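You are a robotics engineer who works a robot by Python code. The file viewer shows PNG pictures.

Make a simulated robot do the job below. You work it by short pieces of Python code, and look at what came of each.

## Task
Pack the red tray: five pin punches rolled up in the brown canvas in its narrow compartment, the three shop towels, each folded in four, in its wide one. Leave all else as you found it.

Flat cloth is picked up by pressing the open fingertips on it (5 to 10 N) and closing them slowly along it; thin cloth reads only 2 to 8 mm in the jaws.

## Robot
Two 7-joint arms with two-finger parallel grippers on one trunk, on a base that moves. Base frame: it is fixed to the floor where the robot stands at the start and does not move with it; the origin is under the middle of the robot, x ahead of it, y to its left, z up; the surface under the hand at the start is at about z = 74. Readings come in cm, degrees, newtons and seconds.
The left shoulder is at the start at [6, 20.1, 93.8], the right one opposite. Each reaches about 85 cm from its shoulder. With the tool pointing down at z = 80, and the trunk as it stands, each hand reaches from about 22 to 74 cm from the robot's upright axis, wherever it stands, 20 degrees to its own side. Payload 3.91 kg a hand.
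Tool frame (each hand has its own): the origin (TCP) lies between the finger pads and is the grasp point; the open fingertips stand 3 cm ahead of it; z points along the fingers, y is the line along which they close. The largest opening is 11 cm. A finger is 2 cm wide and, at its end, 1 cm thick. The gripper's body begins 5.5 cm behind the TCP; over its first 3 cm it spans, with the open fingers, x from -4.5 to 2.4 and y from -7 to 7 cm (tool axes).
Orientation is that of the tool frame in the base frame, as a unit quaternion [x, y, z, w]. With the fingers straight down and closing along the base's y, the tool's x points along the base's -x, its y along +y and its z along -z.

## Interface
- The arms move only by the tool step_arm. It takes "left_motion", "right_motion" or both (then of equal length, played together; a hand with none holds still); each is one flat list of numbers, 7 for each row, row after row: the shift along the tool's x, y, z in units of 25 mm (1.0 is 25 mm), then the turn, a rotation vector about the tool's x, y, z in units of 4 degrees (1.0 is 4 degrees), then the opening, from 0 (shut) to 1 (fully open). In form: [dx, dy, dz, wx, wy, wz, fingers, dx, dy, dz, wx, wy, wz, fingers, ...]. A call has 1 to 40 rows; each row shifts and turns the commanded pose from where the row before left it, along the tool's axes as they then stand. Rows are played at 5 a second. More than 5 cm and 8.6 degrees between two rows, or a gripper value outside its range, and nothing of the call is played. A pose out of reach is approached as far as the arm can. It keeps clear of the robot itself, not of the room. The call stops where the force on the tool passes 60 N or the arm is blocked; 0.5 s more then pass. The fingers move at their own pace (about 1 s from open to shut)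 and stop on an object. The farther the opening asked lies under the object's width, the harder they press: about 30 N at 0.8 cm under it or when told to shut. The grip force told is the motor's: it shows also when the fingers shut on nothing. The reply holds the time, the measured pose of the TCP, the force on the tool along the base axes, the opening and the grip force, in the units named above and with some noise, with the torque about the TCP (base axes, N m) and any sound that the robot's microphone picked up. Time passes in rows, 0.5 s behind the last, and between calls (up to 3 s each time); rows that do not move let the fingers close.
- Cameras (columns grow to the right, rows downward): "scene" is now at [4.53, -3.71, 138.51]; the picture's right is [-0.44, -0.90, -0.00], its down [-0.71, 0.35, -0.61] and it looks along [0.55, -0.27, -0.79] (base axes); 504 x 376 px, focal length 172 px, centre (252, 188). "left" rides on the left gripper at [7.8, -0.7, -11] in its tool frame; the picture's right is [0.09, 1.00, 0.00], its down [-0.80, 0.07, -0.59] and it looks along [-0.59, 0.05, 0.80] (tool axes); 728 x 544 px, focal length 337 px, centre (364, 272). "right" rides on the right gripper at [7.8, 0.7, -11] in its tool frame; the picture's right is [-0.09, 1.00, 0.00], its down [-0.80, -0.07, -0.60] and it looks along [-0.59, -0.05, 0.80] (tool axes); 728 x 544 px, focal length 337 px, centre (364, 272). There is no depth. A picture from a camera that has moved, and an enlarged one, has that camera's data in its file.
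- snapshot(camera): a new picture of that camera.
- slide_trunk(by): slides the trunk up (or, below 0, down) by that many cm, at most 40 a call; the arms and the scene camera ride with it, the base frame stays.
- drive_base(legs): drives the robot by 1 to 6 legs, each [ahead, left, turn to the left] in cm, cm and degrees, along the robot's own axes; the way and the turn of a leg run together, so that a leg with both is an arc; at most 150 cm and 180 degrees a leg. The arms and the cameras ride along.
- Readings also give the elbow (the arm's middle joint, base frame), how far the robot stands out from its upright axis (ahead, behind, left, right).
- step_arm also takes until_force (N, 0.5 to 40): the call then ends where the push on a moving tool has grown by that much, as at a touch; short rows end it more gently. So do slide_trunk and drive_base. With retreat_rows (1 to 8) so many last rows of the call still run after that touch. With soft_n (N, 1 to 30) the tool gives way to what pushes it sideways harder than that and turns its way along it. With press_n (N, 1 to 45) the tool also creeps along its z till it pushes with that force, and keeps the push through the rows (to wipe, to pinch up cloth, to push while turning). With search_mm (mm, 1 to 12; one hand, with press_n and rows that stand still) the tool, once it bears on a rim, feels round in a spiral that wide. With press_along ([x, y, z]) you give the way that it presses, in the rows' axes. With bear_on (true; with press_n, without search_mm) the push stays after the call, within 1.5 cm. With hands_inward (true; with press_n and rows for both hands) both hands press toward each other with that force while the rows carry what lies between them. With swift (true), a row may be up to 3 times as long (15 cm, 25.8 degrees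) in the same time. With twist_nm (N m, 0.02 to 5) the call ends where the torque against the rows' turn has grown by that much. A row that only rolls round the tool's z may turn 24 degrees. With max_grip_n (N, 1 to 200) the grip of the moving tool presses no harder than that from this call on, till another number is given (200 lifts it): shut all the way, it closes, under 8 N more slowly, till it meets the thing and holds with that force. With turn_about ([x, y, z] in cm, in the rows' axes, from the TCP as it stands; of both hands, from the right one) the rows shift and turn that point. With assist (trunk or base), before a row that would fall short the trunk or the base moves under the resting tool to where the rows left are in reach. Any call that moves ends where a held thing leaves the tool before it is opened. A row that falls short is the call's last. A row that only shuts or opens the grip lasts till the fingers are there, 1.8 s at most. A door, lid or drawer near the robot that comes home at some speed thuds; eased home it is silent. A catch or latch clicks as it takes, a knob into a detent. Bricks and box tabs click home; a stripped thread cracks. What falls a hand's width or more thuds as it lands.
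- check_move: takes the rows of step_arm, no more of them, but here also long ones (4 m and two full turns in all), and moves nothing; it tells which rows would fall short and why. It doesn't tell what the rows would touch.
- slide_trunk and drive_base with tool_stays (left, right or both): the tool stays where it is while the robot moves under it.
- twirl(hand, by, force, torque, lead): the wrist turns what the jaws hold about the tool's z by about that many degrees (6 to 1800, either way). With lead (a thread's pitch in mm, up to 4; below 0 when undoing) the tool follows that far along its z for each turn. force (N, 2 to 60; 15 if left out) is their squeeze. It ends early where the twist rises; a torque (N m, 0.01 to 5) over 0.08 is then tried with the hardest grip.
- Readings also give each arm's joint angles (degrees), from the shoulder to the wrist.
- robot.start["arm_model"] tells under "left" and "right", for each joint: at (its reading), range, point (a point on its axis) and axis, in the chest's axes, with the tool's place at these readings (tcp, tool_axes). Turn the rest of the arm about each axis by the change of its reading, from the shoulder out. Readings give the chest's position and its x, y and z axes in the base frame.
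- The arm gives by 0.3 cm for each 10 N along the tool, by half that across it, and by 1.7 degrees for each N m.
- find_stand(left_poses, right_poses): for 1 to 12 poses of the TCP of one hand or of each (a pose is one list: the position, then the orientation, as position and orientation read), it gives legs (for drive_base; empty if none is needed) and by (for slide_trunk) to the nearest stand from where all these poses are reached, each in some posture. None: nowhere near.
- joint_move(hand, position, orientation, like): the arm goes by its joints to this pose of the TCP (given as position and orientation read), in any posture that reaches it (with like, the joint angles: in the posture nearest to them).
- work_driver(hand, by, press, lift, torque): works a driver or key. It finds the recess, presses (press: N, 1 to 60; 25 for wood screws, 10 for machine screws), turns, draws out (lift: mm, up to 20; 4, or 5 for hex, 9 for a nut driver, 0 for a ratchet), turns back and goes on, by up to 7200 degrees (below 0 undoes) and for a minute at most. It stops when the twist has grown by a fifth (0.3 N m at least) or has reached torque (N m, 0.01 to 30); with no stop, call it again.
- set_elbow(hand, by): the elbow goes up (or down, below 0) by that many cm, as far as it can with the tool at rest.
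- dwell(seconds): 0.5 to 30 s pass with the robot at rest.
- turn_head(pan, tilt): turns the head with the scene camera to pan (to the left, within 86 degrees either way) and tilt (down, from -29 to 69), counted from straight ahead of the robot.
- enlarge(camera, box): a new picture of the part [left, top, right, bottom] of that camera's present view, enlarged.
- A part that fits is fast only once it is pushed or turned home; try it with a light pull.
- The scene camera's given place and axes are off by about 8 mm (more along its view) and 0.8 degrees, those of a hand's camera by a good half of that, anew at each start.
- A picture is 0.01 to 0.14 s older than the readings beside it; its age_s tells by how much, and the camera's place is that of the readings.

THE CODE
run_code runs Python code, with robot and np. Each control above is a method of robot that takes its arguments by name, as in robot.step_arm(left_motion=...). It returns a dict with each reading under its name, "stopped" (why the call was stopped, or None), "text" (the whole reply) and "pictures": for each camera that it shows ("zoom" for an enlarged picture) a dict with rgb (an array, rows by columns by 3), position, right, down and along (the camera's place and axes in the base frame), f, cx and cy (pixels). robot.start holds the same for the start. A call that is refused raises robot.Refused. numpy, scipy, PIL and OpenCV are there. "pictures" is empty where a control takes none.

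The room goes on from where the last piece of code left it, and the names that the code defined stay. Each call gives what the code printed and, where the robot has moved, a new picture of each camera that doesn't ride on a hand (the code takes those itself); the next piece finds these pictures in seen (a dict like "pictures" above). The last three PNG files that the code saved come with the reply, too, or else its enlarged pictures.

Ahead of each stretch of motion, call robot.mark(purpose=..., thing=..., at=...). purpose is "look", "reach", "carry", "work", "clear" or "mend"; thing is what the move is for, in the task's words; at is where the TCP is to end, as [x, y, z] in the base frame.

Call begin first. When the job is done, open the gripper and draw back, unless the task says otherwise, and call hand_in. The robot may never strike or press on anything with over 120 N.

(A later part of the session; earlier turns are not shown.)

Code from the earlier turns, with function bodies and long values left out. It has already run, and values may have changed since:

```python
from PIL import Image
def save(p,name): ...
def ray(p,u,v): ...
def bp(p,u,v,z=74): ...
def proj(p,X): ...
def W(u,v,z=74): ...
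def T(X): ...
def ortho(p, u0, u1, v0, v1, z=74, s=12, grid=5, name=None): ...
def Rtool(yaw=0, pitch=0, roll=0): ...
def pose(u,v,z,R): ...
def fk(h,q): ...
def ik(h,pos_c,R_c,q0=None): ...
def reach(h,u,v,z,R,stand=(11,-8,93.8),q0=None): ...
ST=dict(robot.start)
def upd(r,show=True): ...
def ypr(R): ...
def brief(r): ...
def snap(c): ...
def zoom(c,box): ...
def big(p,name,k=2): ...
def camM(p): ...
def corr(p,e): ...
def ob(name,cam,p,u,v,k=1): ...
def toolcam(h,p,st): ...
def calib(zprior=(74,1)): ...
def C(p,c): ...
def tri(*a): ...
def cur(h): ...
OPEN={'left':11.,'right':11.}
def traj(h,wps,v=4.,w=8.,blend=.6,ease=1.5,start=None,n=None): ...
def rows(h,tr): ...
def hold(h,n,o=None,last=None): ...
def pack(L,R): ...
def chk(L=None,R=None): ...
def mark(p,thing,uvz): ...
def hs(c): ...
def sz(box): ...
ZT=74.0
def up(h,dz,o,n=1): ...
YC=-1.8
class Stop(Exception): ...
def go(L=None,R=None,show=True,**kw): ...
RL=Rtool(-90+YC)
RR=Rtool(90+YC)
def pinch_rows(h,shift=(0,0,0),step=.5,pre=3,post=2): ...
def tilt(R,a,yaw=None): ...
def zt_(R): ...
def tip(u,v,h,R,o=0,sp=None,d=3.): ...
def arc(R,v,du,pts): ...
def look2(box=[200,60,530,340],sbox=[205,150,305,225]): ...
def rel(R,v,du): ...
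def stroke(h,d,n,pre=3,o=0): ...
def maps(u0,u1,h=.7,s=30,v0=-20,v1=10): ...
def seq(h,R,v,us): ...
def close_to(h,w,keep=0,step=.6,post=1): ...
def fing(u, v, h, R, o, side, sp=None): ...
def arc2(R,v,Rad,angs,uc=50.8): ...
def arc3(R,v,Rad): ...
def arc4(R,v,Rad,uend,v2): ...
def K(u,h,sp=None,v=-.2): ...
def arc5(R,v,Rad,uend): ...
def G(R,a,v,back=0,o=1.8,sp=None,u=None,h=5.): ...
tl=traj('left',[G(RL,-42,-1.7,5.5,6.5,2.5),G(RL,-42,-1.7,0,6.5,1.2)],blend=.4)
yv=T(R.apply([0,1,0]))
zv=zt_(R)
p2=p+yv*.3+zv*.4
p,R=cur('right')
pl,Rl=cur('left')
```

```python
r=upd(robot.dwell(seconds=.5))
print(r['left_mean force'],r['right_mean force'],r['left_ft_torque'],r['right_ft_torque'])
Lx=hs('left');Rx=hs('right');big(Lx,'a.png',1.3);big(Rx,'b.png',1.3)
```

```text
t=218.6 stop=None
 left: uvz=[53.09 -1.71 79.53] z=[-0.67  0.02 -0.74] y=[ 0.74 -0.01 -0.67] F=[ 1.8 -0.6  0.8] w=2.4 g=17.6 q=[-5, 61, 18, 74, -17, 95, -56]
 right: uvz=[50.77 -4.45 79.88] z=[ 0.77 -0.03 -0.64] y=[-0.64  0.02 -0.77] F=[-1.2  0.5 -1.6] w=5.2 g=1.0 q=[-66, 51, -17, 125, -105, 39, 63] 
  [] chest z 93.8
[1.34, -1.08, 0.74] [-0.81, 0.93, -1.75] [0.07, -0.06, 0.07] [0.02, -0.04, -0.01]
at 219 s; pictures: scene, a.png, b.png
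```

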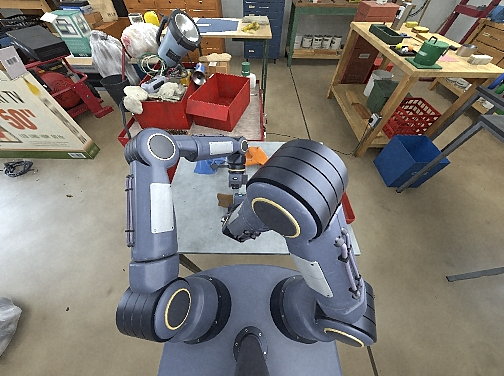

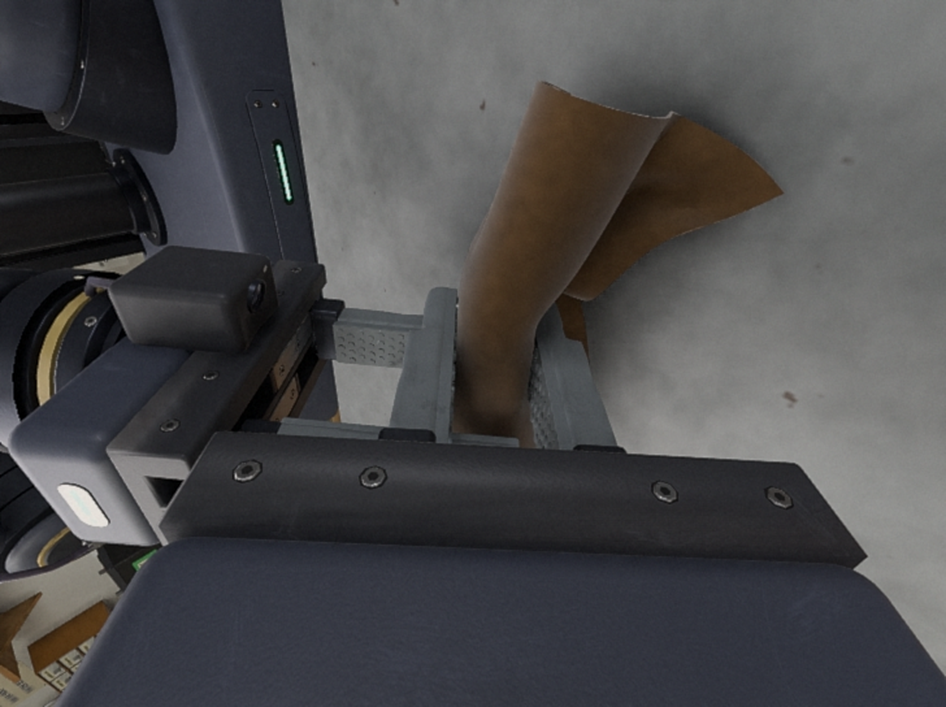

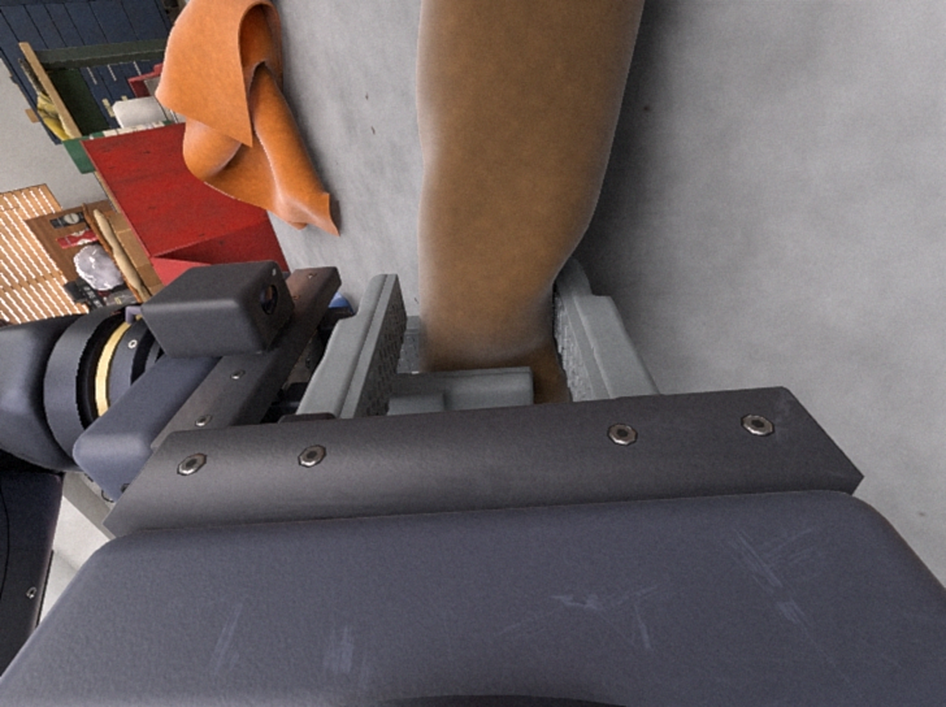

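```python
pl,Rl=cur('left');p,R=cur('right')
go([(pl,Rl,1.5)]*2,None,max_grip_n=28,show=False)
mark('clear','canvas roll',G(RR,50,-4.5,5)[0])
yv=T(R.apply([0,1,0]))
go(None,traj('right',[(p-zt_(R)*.5,None,6.5,.5),(p-zt_(R)*5.2,None,6.5,1.3)]))
Lx=hs('left');Rx=hs('right');Image.fromarray(np.hstack([Lx['rgb'],Rx['rgb']])).save('b.png')
```

```text
t=221.3 stop=None
 left: uvz=[53.02 -1.74 79.53] z=[-0.67  0.03 -0.74] y=[ 0.74 -0.02 -0.67] F=[0.5 0.1 0.2] w=2.4 g=29.0 q=[-6, 61, 18, 74, -17, 95, -56]
 right: uvz=[46.75 -4.3  83.21] z=[ 0.76 -0.03 -0.64] y=[-0.64  0.02 -0.76] F=[ 0.2  0.3 -0.6] w=6.48 g=0.0 q=[-72, 43, -15, 129, -94, 43, 55] 
  ["right joints allow a turn about the tool's z of: [110.0, -220.0]"] chest z 93.8
at 221 s; pictures: scene, b.png
```

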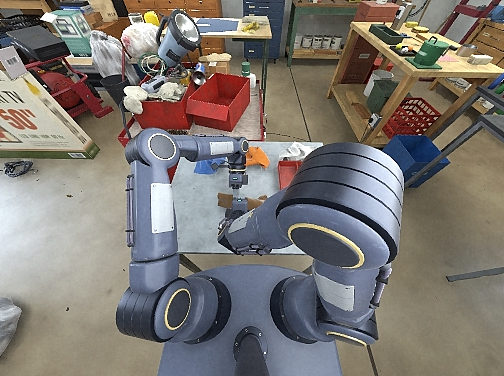

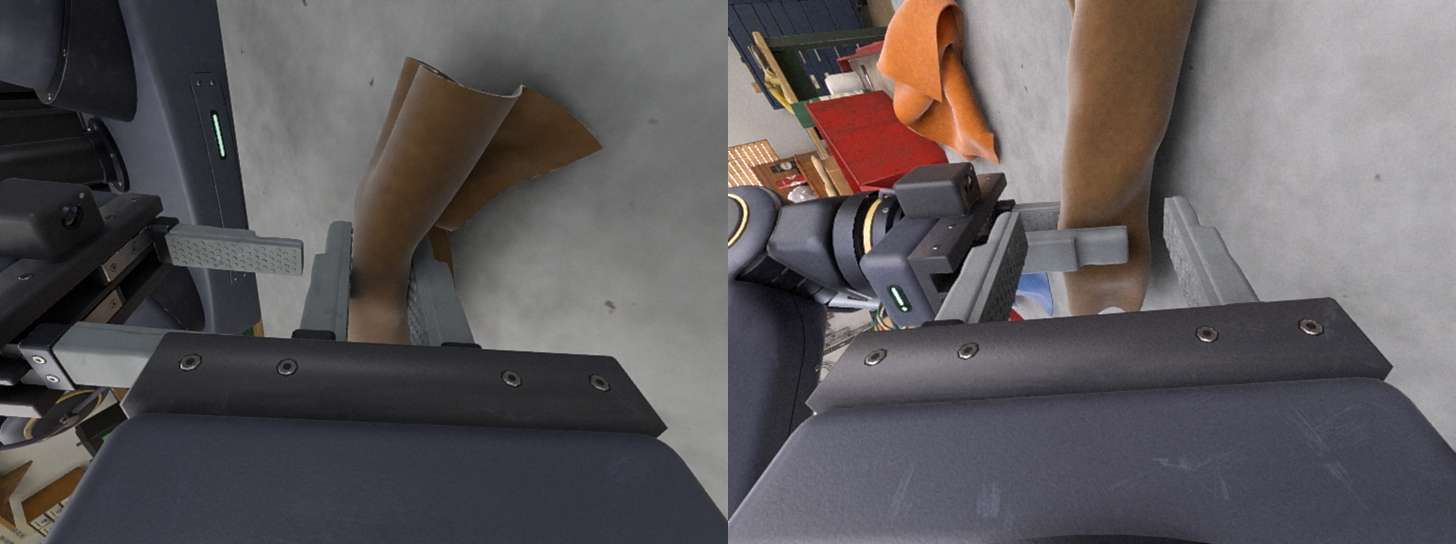

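```python
mark('reach','canvas roll',G(RR,0,-14,6)[0])
go(None,traj('right',[G(RR,40,-13,6,6.5),G(RR,0,-14,6.5,6.5)]))
Lx=hs('left');Rx=hs('right');Image.fromarray(np.hstack([Lx['rgb'],Rx['rgb']])).save('b.png');big(sz([205,165,295,233]),'z.png',1.5)
r=upd(robot.dwell(seconds=.5),False);print(r['left_mean force'],r['left_ft_torque'])
```

```text
t=223.5 stop=None
 left: uvz=[53.02 -1.79 79.54] z=[-0.67  0.03 -0.74] y=[ 0.74 -0.02 -0.67] F=[0.5 0.1 0.8] w=2.4 g=29.4 q=[-6, 61, 18, 74, -17, 95, -56]
 right: uvz=[ 52.02 -14.07  87.17] z=[ 0.  0. -1.] y=[-1.    0.03 -0.  ] F=[ 0.1  0.1 -0.4] w=6.48 g=0.0 q=[-28, 29, -1, 104, -20, 58, -49] 
  ["right joints allow a turn about the tool's z of: [290.0, -160.0]"] chest z 93.79
[0.54, -0.17, 0.76] [0.08, -0.1, 0.03]
at 224 s; pictures: scene, b.png, z.png
```

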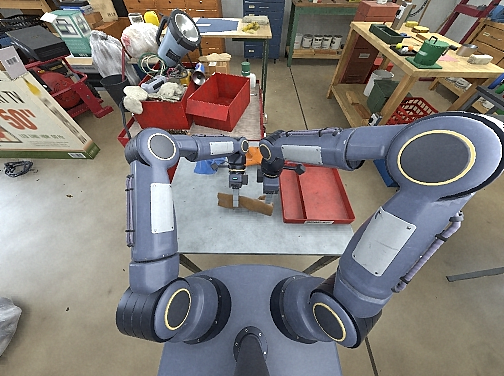

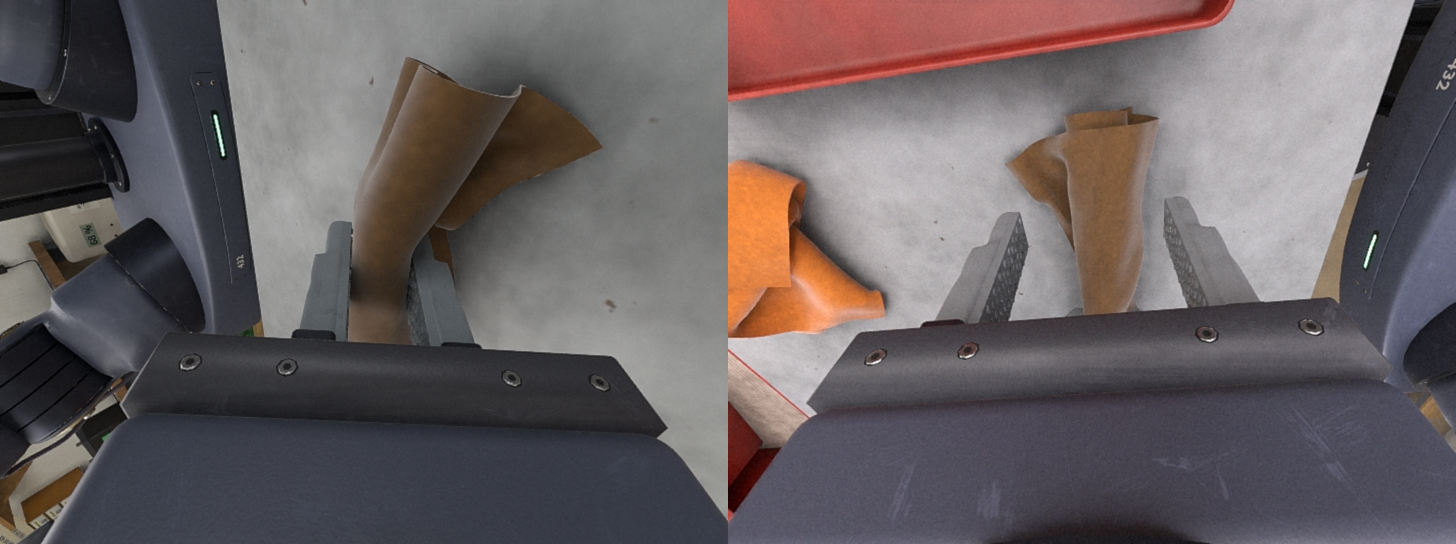

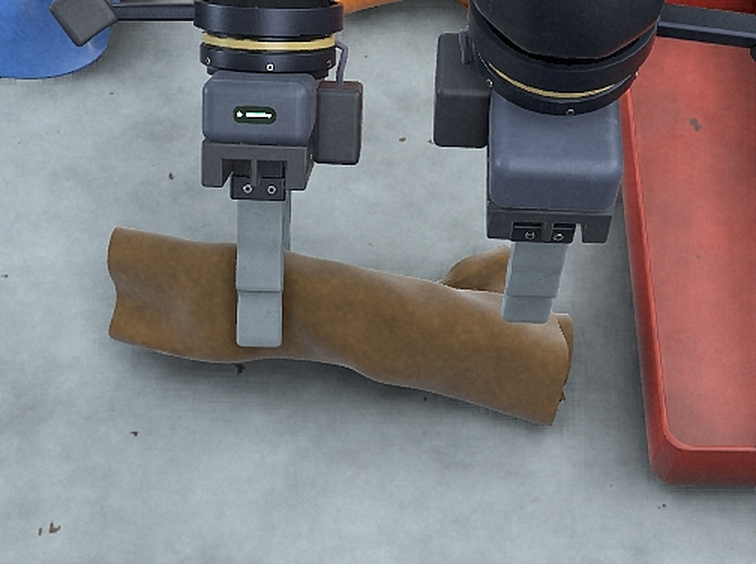

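```python
mark('work','canvas roll',G(RL,50,-1.75,h=5.5)[0])
tl=traj('left',[G(RL,-30,-1.75,0,1.5,h=5.6),G(RL,0,-1.75,0,1.5,h=6),G(RL,48,-1.75,0,1.5,u=52.5,h=5.5)],w=6.5)
tr_=traj('right',[G(RR,-42,-14,7,7,u=52.5,h=5.5)],n=len(tl))
chk(tl,tr_);go(tl,tr_)
Lx=hs('left');Rx=hs('right');Image.fromarray(np.hstack([Lx['rgb'],Rx['rgb']])).save('b.png');big(sz([205,165,295,233]),'z.png',1.5)
```

```text
16 rows: every row is in reach
t=227.5 stop=None
 left: uvz=[51.26 -1.75 80.63] z=[ 0.74 -0.02 -0.67] y=[ 0.67 -0.02  0.74] F=[ 0.3  0.  -3.6] w=2.32 g=28.1 q=[-38, 37, -4, 138, -127, 45, 60]
 right: uvz=[ 58.23 -14.11  85.87] z=[-0.67  0.02 -0.74] y=[-0.74  0.02  0.67] F=[0.7 0.3 0. ] w=7.12 g=0.1 q=[-14, 60, 2, 58, -4, 107, -64] 
  ["left joints allow a turn about the tool's z of: [280.0, -170.0]", "right joints allow a turn about the tool's z of: [260.0, -130.0]"] chest z 93.79
at 229 s; pictures: scene, b.png, z.png
```

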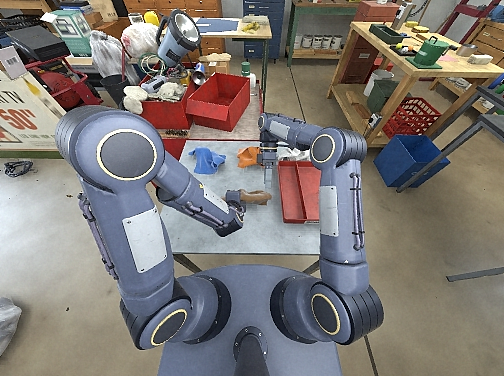

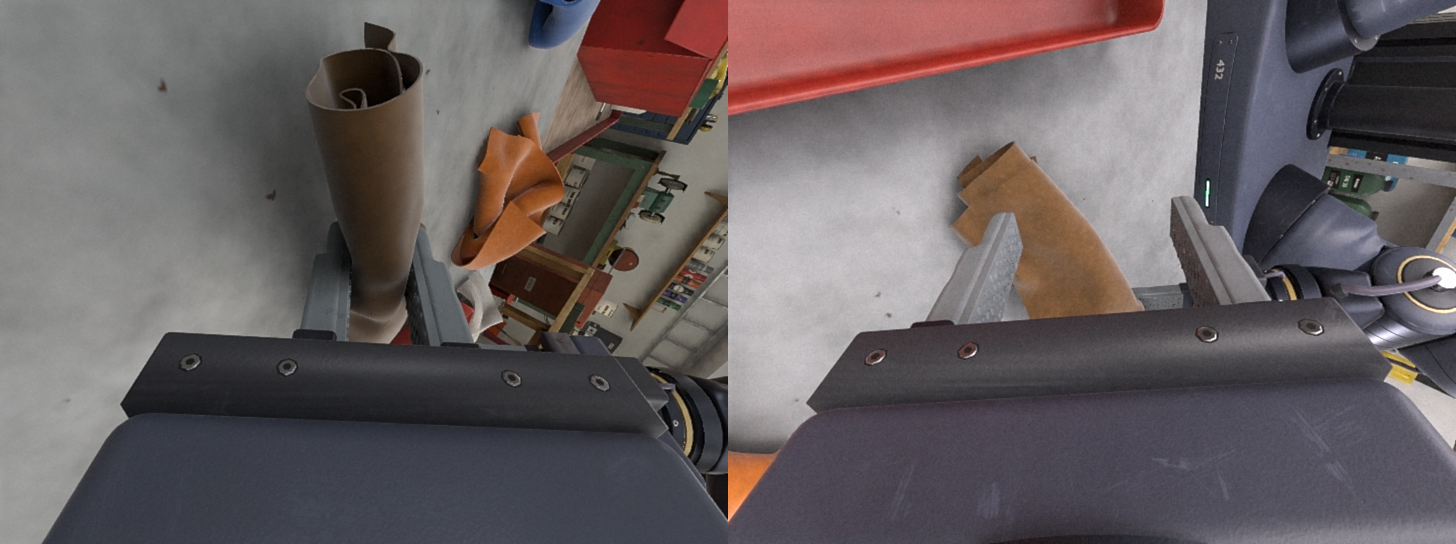

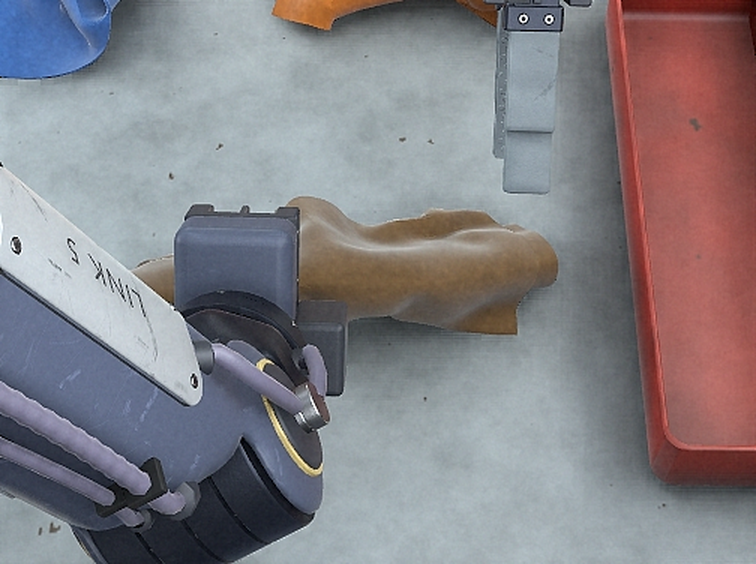

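```python
mark('reach','canvas roll',G(RR,-42,-4.6,0,u=53,h=5)[0])
tr_=traj('right',[G(RR,-42,-4.6,5.5,7.5,u=53,h=5)],v=3)
chk(None,tr_);go(None,tr_)
Lx=hs('left');Rx=hs('right');big(zoom('right',[200,60,540,340]),'b.png',1.3);big(sz([215,175,285,228]),'z.png',1.5);big(zoom('left',[260,0,480,340]),'c.png',1.3)
```

```text
5 rows: every row is in reach
t=230.3 stop=None
 left: uvz=[51.3  -1.71 80.64] z=[ 0.74 -0.02 -0.67] y=[ 0.67 -0.02  0.74] F=[ 0.6  0.1 -3.9] w=2.32 g=28.4 q=[-38, 37, -4, 138, -127, 45, 60]
 right: uvz=[57.78 -4.73 84.31] z=[-0.67  0.02 -0.74] y=[-0.74  0.02  0.67] F=[ 0.2  0.1 -0.3] w=7.52 g=0.1 q=[-21, 69, 5, 49, 0, 107, -56] 
  ["right joints allow a turn about the tool's z of: [250.0, -130.0]"] chest z 93.79
at 230 s; pictures: scene, b.png, z.png, c.png
```

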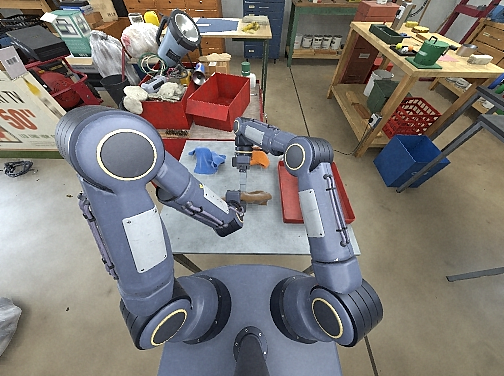

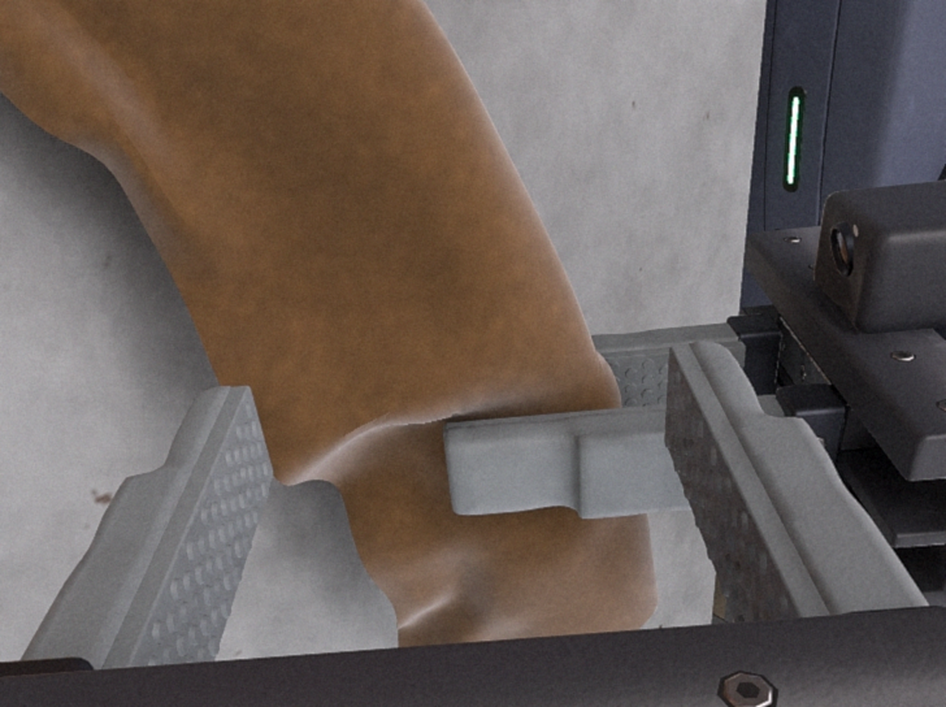

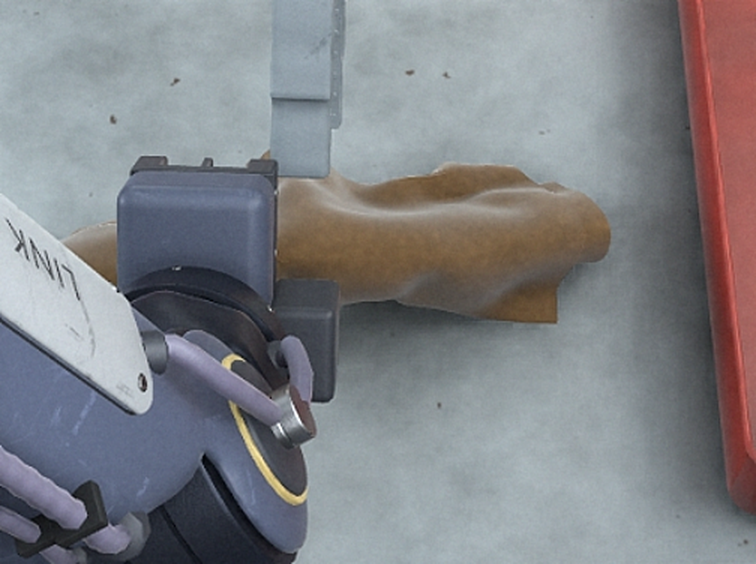

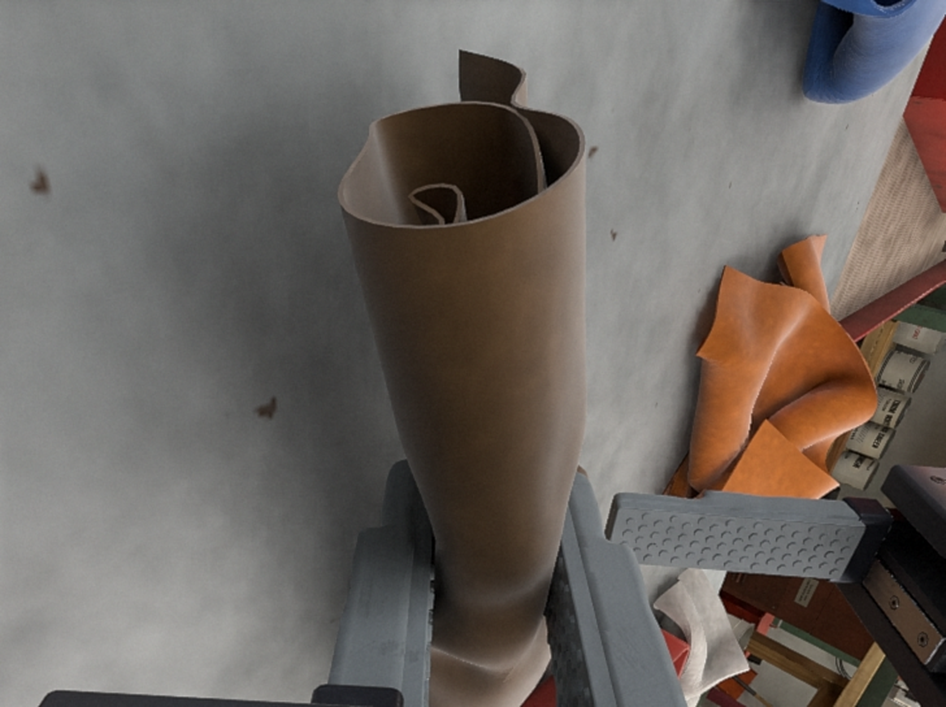

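```python
pl,Rl=cur('left')
tl=traj('left',[(pl+[0,0,.8],None,1.5,.3)])
tr_=traj('right',[G(RR,-42,-4.7,-.6,6.8,1.1,u=53.1,h=5.8)])
go(tl,tr_,show=False)
p,R=cur('right');mark('work','canvas roll',p)
go(None,[(p+[0,0,.005*i],R,w) for i,w in enumerate((6.0,5.1,4.2,3.3,2.5,2.0,2.0))],max_grip_n=20)
big(zoom('right',[200,60,540,340]),'b.png',1.3);big(sz([215,175,285,228]),'z.png',1.5)
```

```text
t=235.0 stop=None
 left: uvz=[51.46 -1.52 81.35] z=[ 0.74 -0.02 -0.67] y=[ 0.67 -0.01  0.74] F=[ 3.2  3.9 -7.6] w=2.32 g=27.3 q=[-38, 35, -4, 138, -126, 44, 58]
 right: uvz=[53.68 -4.76 80.63] z=[-0.67  0.02 -0.74] y=[-0.74  0.01  0.67] F=[-3.2 -3.5  4.4] w=3.92 g=16.2 q=[-22, 66, 3, 63, 1, 96, -57] 
  ["right joints allow a turn about the tool's z of: [250.0, -150.0]"] chest z 93.72
at 235 s; pictures: scene, b.png, z.png
```

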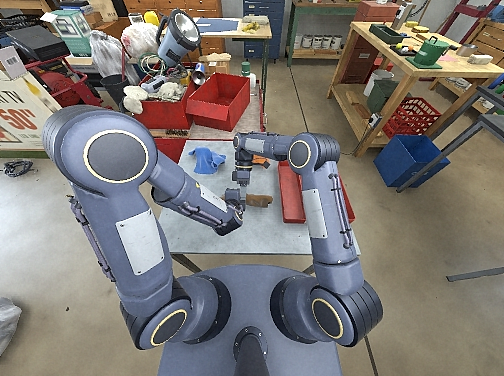

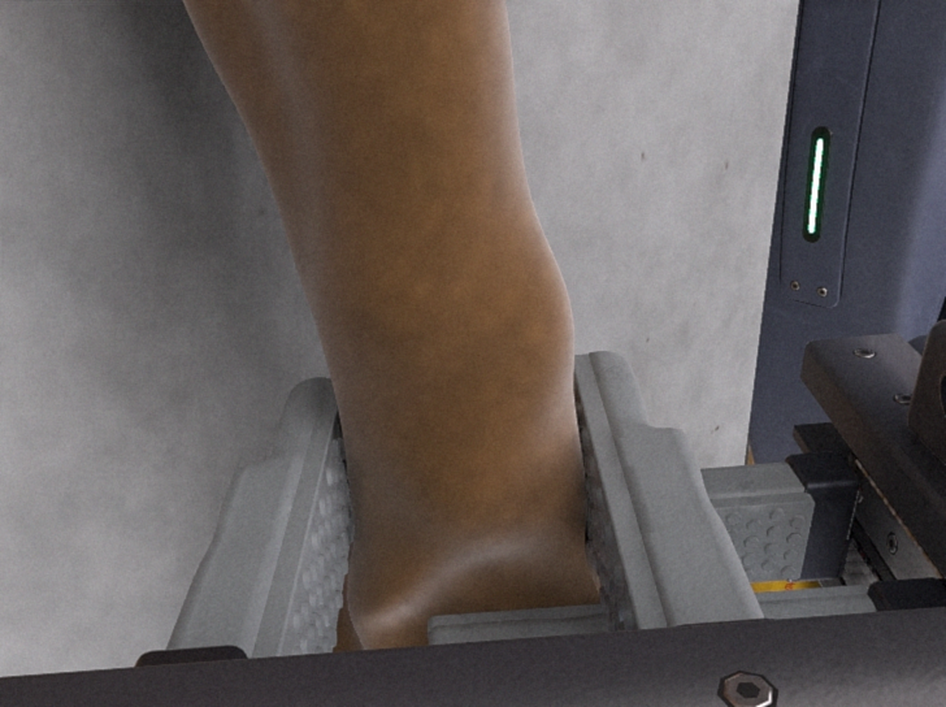

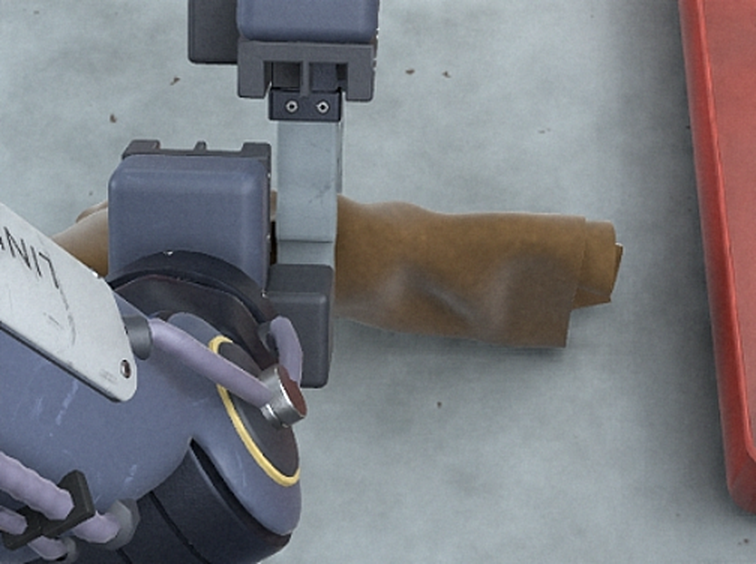

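```python
p,R=cur('right');pl,Rl=cur('left')
mark('clear','canvas roll',pl-zt_(Rl)*5)
go([(pl+[0,0,.005*i],Rl,w) for i,w in enumerate((2.7,3.3,4.0,4.8,5.8,6.2))],[(p,R,1.7)]*6,max_grip_n=26)
if ST['right_gripper_width']>2:
    tl=traj('left',[(pl-zt_(Rl)*4.5,None,6.2,1.5),G(RL,35,3,6.5,6,u=54,h=6),((56,12,88),Rtool(-85),4)])
    chk(tl);go(tl,None)
Lx=hs('left');Rx=hs('right');Image.fromarray(np.hstack([Lx['rgb'],Rx['rgb']])).save('b.png');big(sz([205,165,295,233]),'z.png',1.5)
```

```text
t=238.3 stop=None
 left: uvz=[51.5  -1.42 81.3 ] z=[ 0.74 -0.03 -0.67] y=[ 0.67 -0.02  0.74] F=[ 0.2  0.1 -0.1] w=6.2 g=0.0 q=[-38, 35, -4, 138, -127, 44, 58]
 right: uvz=[53.78 -4.66 80.48] z=[-0.66  0.02 -0.75] y=[-0.75  0.02  0.67] F=[ 0.6 -0.1 -0.3] w=2.48 g=23.8 q=[-22, 66, 3, 63, 0, 96, -56] 
  ["left joints allow a turn about the tool's z of: [280.0, -170.0]", "right joints allow a turn about the tool's z of: [250.0, -150.0]"] chest z 93.72
11 rows: every row is in reach
t=241.7 stop=None
 left: uvz=[55.8  11.76 88.18] z=[-0. -0. -1.] y=[ 1.    0.09 -0.  ] F=[ 0.9 -0.1  0.2] w=3.92 g=0.1 q=[-11, 23, -3, 100, -21, 61, -66]
 right: uvz=[53.78 -4.64 80.48] z=[-0.66  0.02 -0.75] y=[-0.75  0.02  0.67] F=[ 0.3 -0.1 -0.3] w=2.48 g=23.2 q=[-22, 66, 3, 63, 0, 96, -56] 
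  ["left joints allow a turn about the tool's z of: [120.0, -310.0]"] chest z 93.72
at 243 s; pictures: scene, b.png, z.png
```

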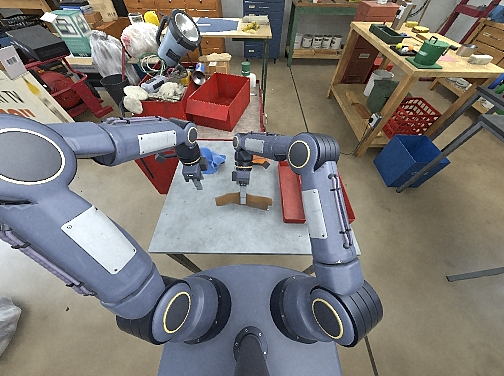

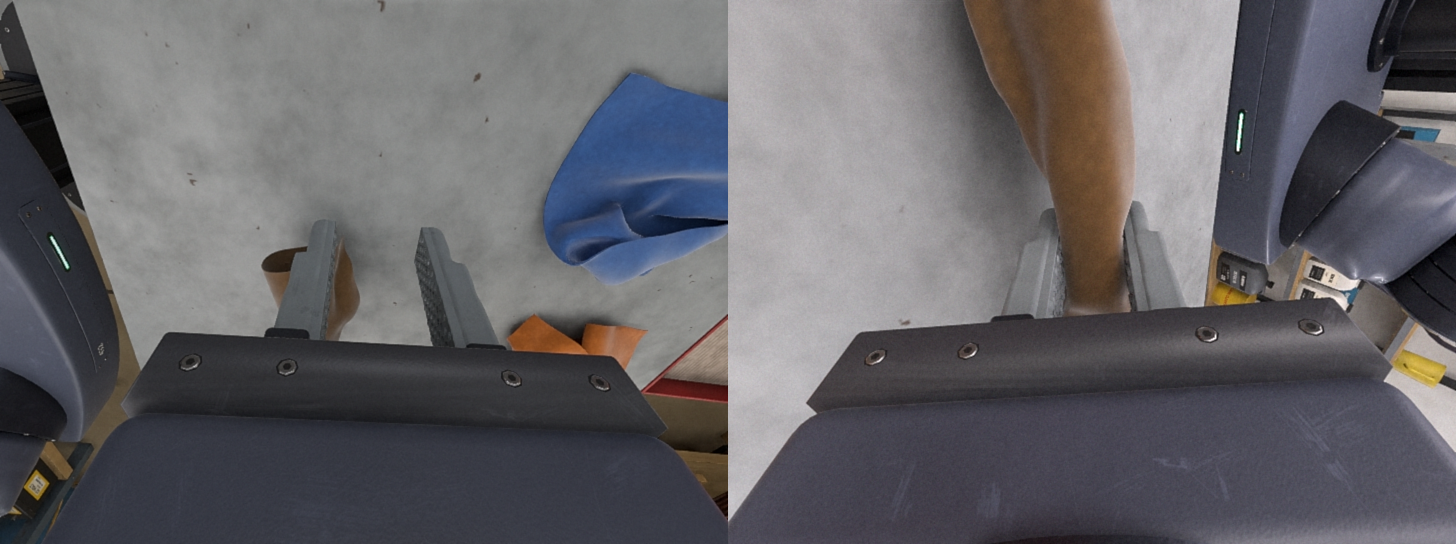

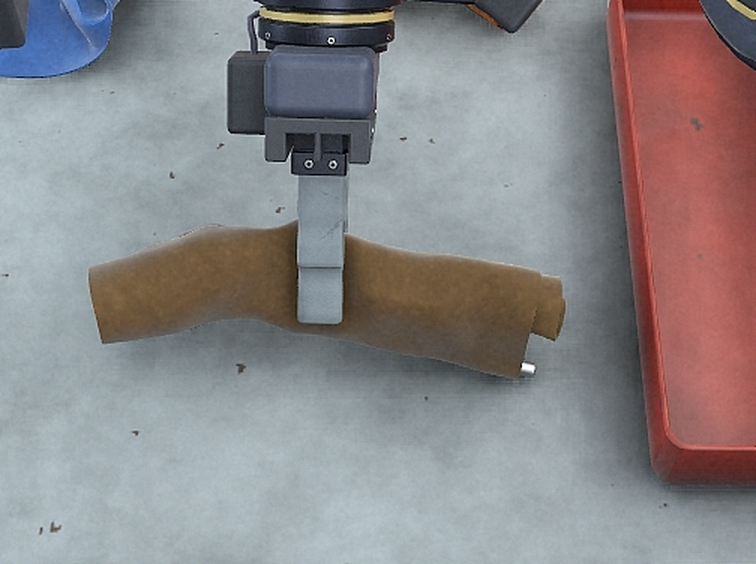

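```python
def Gc(R,u,v,h,o=1.7,sp=None):
    p=np.array([u,v,ZT+h])-1.0*zt_(R);return (p,R,o) if sp is None else (p,R,o,sp)
mark('carry','canvas roll',(61,-25.1,79))
tr_=traj('right',[Gc(tilt(Rtool(90+YC,-8),-20),54,-5,8.5),Gc(Rtool(70,-12),56,-10,10.5),Gc(Rtool(-.5,-12),61,-25.1,10.5)],v=2.5,w=6)
tl=traj('left',[((56,6,90),Rtool(-70),4)])
chk(None,tr_);go(None,tr_)
Lx=hs('left');Rx=hs('right');Image.fromarray(np.hstack([Lx['rgb'],Rx['rgb']])).save('b.png');big(sz([250,145,360,228]),'z.png',1.5)
```

```text
22 rows: every row is in reach
t=248.3 stop=None
 left: uvz=[55.8  11.72 88.19] z=[-0. -0. -1.] y=[ 1.    0.09 -0.  ] F=[0.6 0.2 0.2] w=3.92 g=0.0 q=[-11, 23, -3, 100, -21, 61, -66]
 right: uvz=[ 61.14 -25.24  85.49] z=[-0.21  0.01 -0.98] y=[0.01 1.   0.01] F=[ 0.3  0.8 -3.7] w=2.44 g=22.9 q=[-24, 43, -28, 80, 0, 74, 5] 
  ["right joints allow a turn about the tool's z of: [210.0, -200.0]"] chest z 93.74
at 248 s; pictures: scene, b.png, z.png
```

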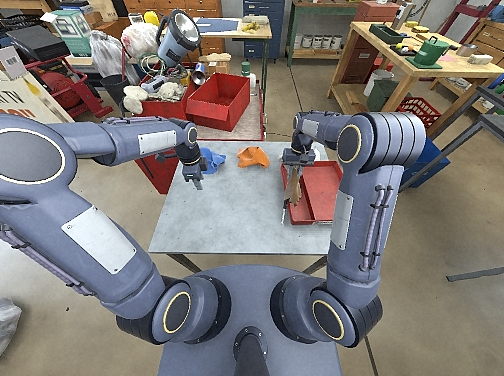

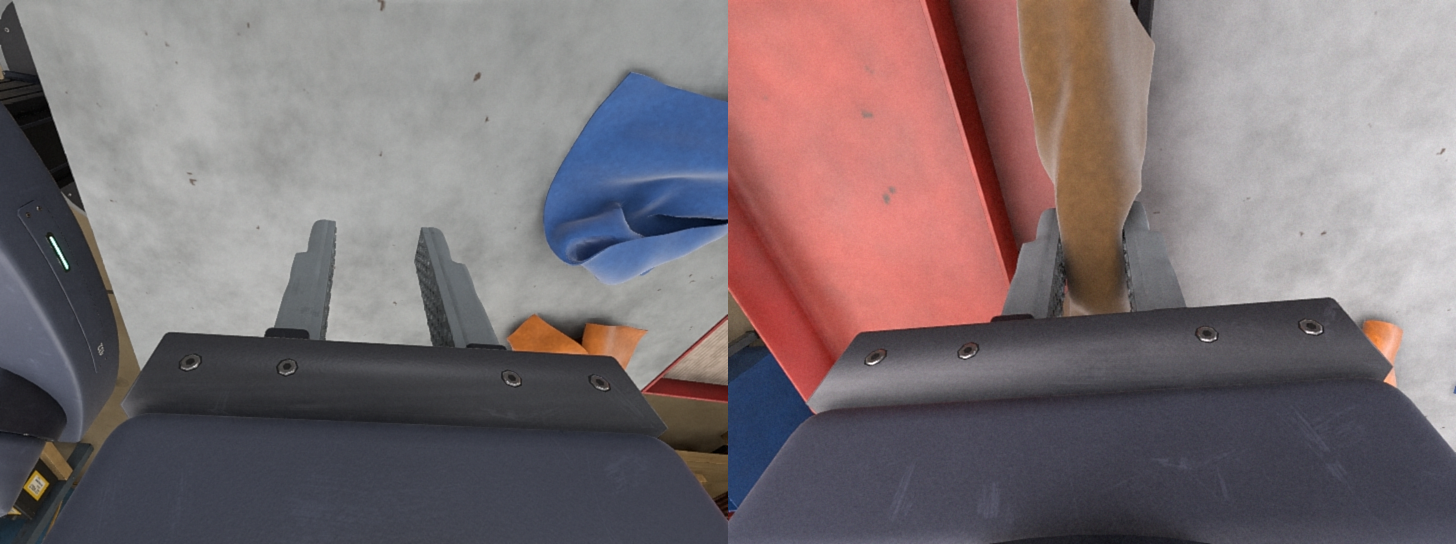

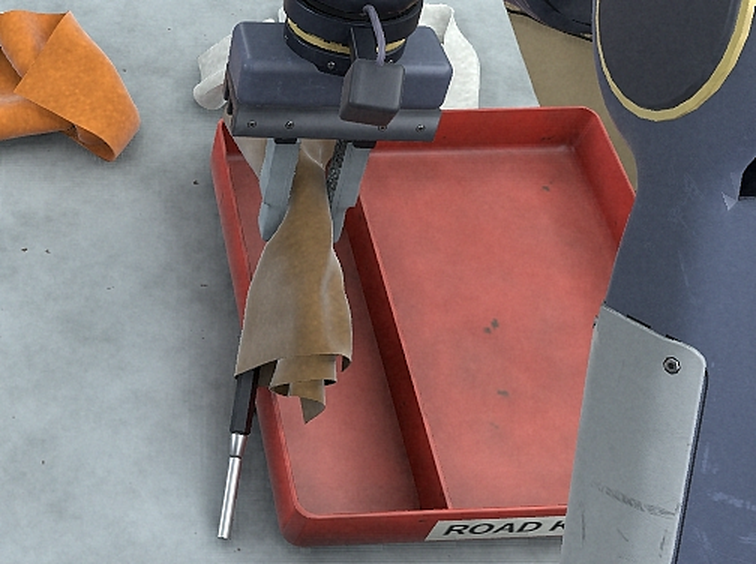

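```python
Za=sz([268,180,328,232]);big(Za,'z.png',2)
Rx=hs('right');big(zoom('right',[280,0,480,240]),'b.png',1.3)
for z in(74.4,76,78,80,82): print(z,T(bp(C(zoom('scene',[250,145,360,228]),'scene'),225/1.5,537/1.5,z)).round(1))
```

```text
74.4 [ 44.2 -20.3  74.4]
76 [ 43.5 -20.   76. ]
78 [ 42.7 -19.6  78. ]
80 [ 41.8 -19.2  80. ]
82 [ 40.9 -18.8  82. ]
at 248 s; pictures: z.png, b.png
```

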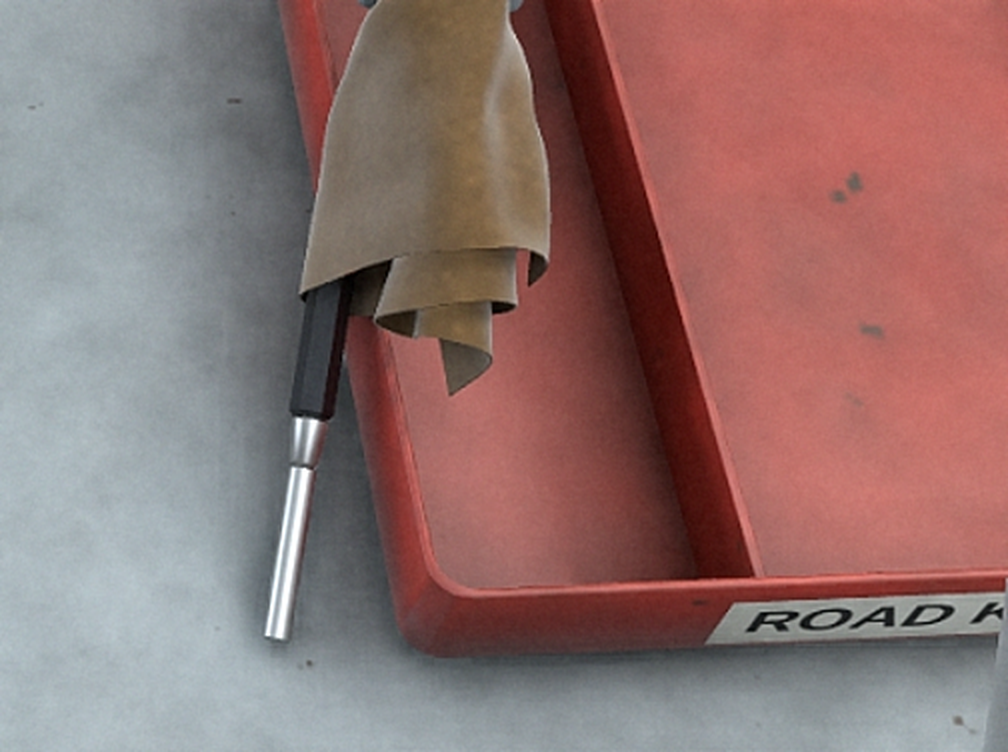

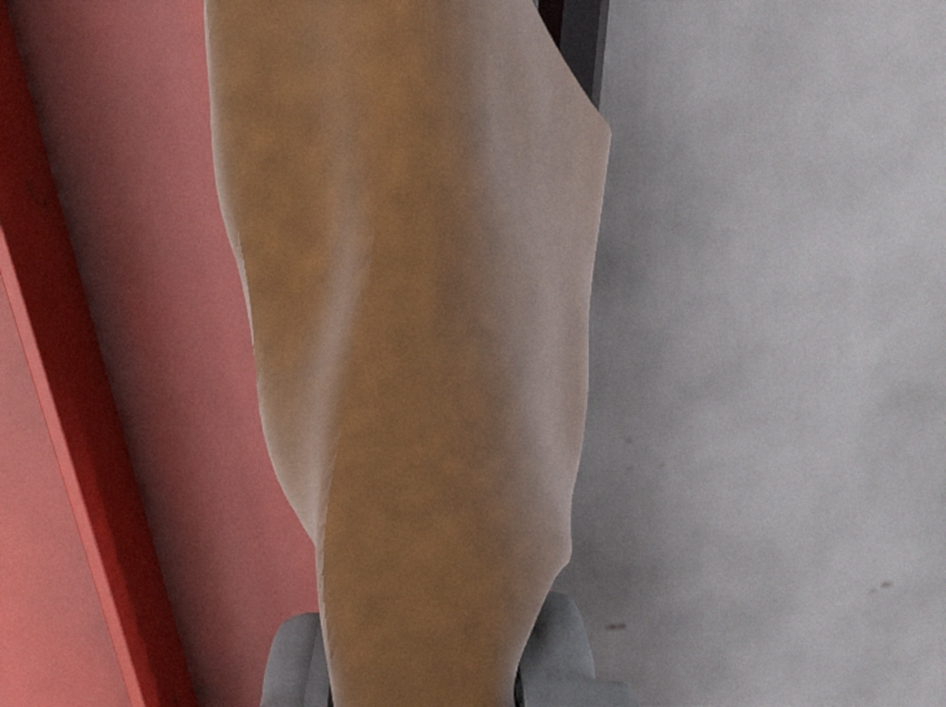

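```python
TIP=T(bp(Za,276/2,637/2,74.4));print('tip',TIP)
for z in np.arange(76,80.1,.5):
    b=T(bp(Za,312/2,417/2,z));d=b-TIP;print(z,b.round(1),np.linalg.norm(d).round(2),'butt',(TIP+d/np.linalg.norm(d)*15).round(1))
ortho(sz([262,150,372,232]),40,80,-54,-16,z=78,s=22,grid=2,name='a.png');
```

```text
tip [ 44.22781955 -20.1980991   74.4       ]
76.0 [ 50.2 -21.6  76. ] 6.36 butt [ 58.4 -23.4  78.2]
76.5 [ 50.  -21.5  76.5] 6.23 butt [ 58.  -23.2  79.5]
77.0 [ 49.7 -21.3  77. ] 6.15 butt [ 57.5 -23.   80.7]
77.5 [ 49.4 -21.2  77.5] 6.13 butt [ 56.9 -22.7  82. ]
78.0 [ 49.1 -21.1  78. ] 6.16 butt [ 56.2 -22.4  83.2]
78.5 [ 48.9 -21.   78.5] 6.25 butt [ 55.4 -22.1  84.2]
79.0 [ 48.6 -20.9  79. ] 6.39 butt [ 54.5 -21.8  85.2]
79.5 [ 48.3 -20.8  79.5] 6.57 butt [ 53.6 -21.5  86. ]
80.0 [ 48.1 -20.7  80. ] 6.8 butt [ 52.7 -21.2  86.7]
at 248 s; pictures: a.png
```

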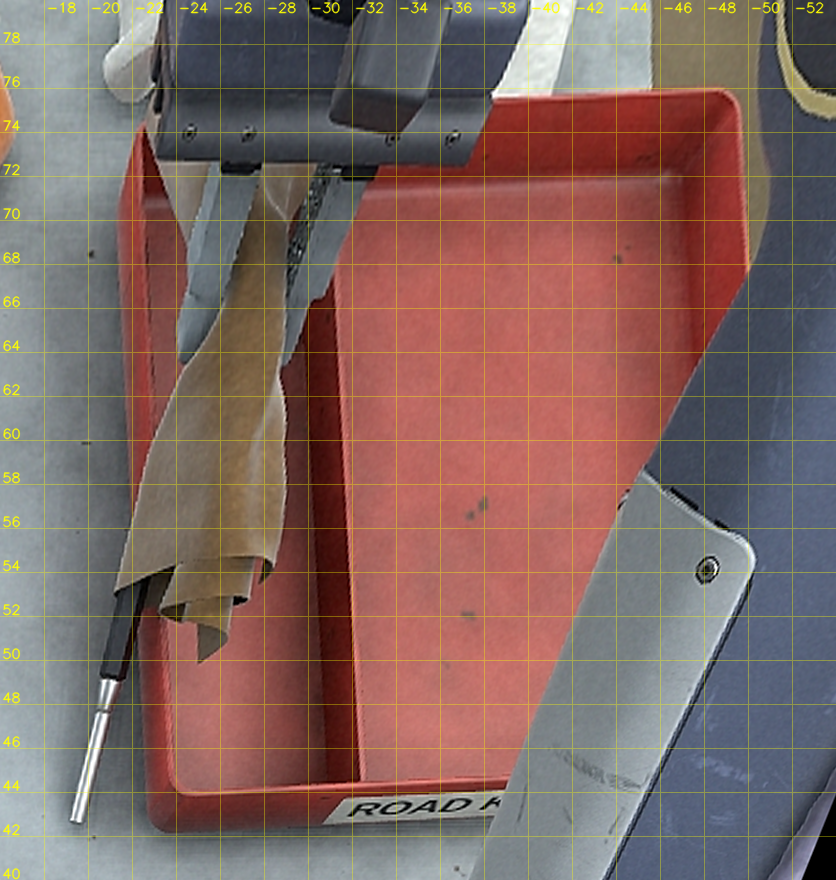

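```python
print(cur('left'), cur('right'), OPEN)
```

```text
(array([55.80494562, 11.72178501, 88.19      ]), Rotation.from_matrix(array([[ 0.31285643,  0.9497949 , -0.00324162],
                            [ 0.9497949 , -0.31286443, -0.00234517],
                            [-0.00324162, -0.00234517, -0.999992  ]]))) (array([ 61.13558293, -25.23690552,  85.49      ]), Rotation.from_matrix(array([[-0.89355861,  0.40767454, -0.18802787],
                            [ 0.39748073,  0.91310475,  0.09082287],
                            [ 0.20871531,  0.0064181 , -0.97795538]]))) {'left': 4.0, 'right': 1.7}
at 248 s; pictures: none, as the robot has not moved
```

```python
S=sz([190,120,370,260]);big(S,'z.png',1.5)
Lx=hs('left');Rx=hs('right');big(Lx,'a.png',1.5);big(Rx,'b.png',1.5)
print(ST['text'] if 'text' in ST else ST.keys())
```

```text
clock: 0.0
left_position: [51.21, -4.57, 95.98]
left_orientation: [0.0, 1.0, 0.001, 0.0]
left_contact_force: [0.0, 0.0, 0.0]
left_ft_torque: [0.0, 0.0, 0.0]
left_gripper_width: 11.0
left_grip_force: 0.1
left_joint angles: [-37.1, 47.8, -5.1, 60.5, -13.0, 83.1, 36.1]
left_elbow: [26.0, 13.7, 120.3]
right_position: [30.52, -32.51, 89.4]
right_orientation: [0.0, 1.0, 0.001, -0.001]
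right_contact_force: [0.0, 0.0, 0.0]
right_ft_torque: [0.0, 0.0, 0.0]
right_gripper_width: 11.0
right_grip_force: 0.0
right_joint angles: [11.6, -4.5, -2.1, 121.7, -22.8, 59.9, -2.6]
right_elbow: [3.4, -31.2, 125.6]
trunk travel left (down, up): [-38.2, 20.8]
robot x, y, heading: [-0.32, 0.1, -0.1]
stands out: [56.0, 29.0, 30.0, 40.0]
chest position: [0.14, -0.09, 93.76]
chest axes: [[1.0, 0.0, -0.0015], [0.0, 1.0, 0.0009], [0.0015, -0.0009, 1.0]]
head pan, tilt: [-26.1, 52.1]
at 248 s; pictures: z.png, a.png, b.png
```

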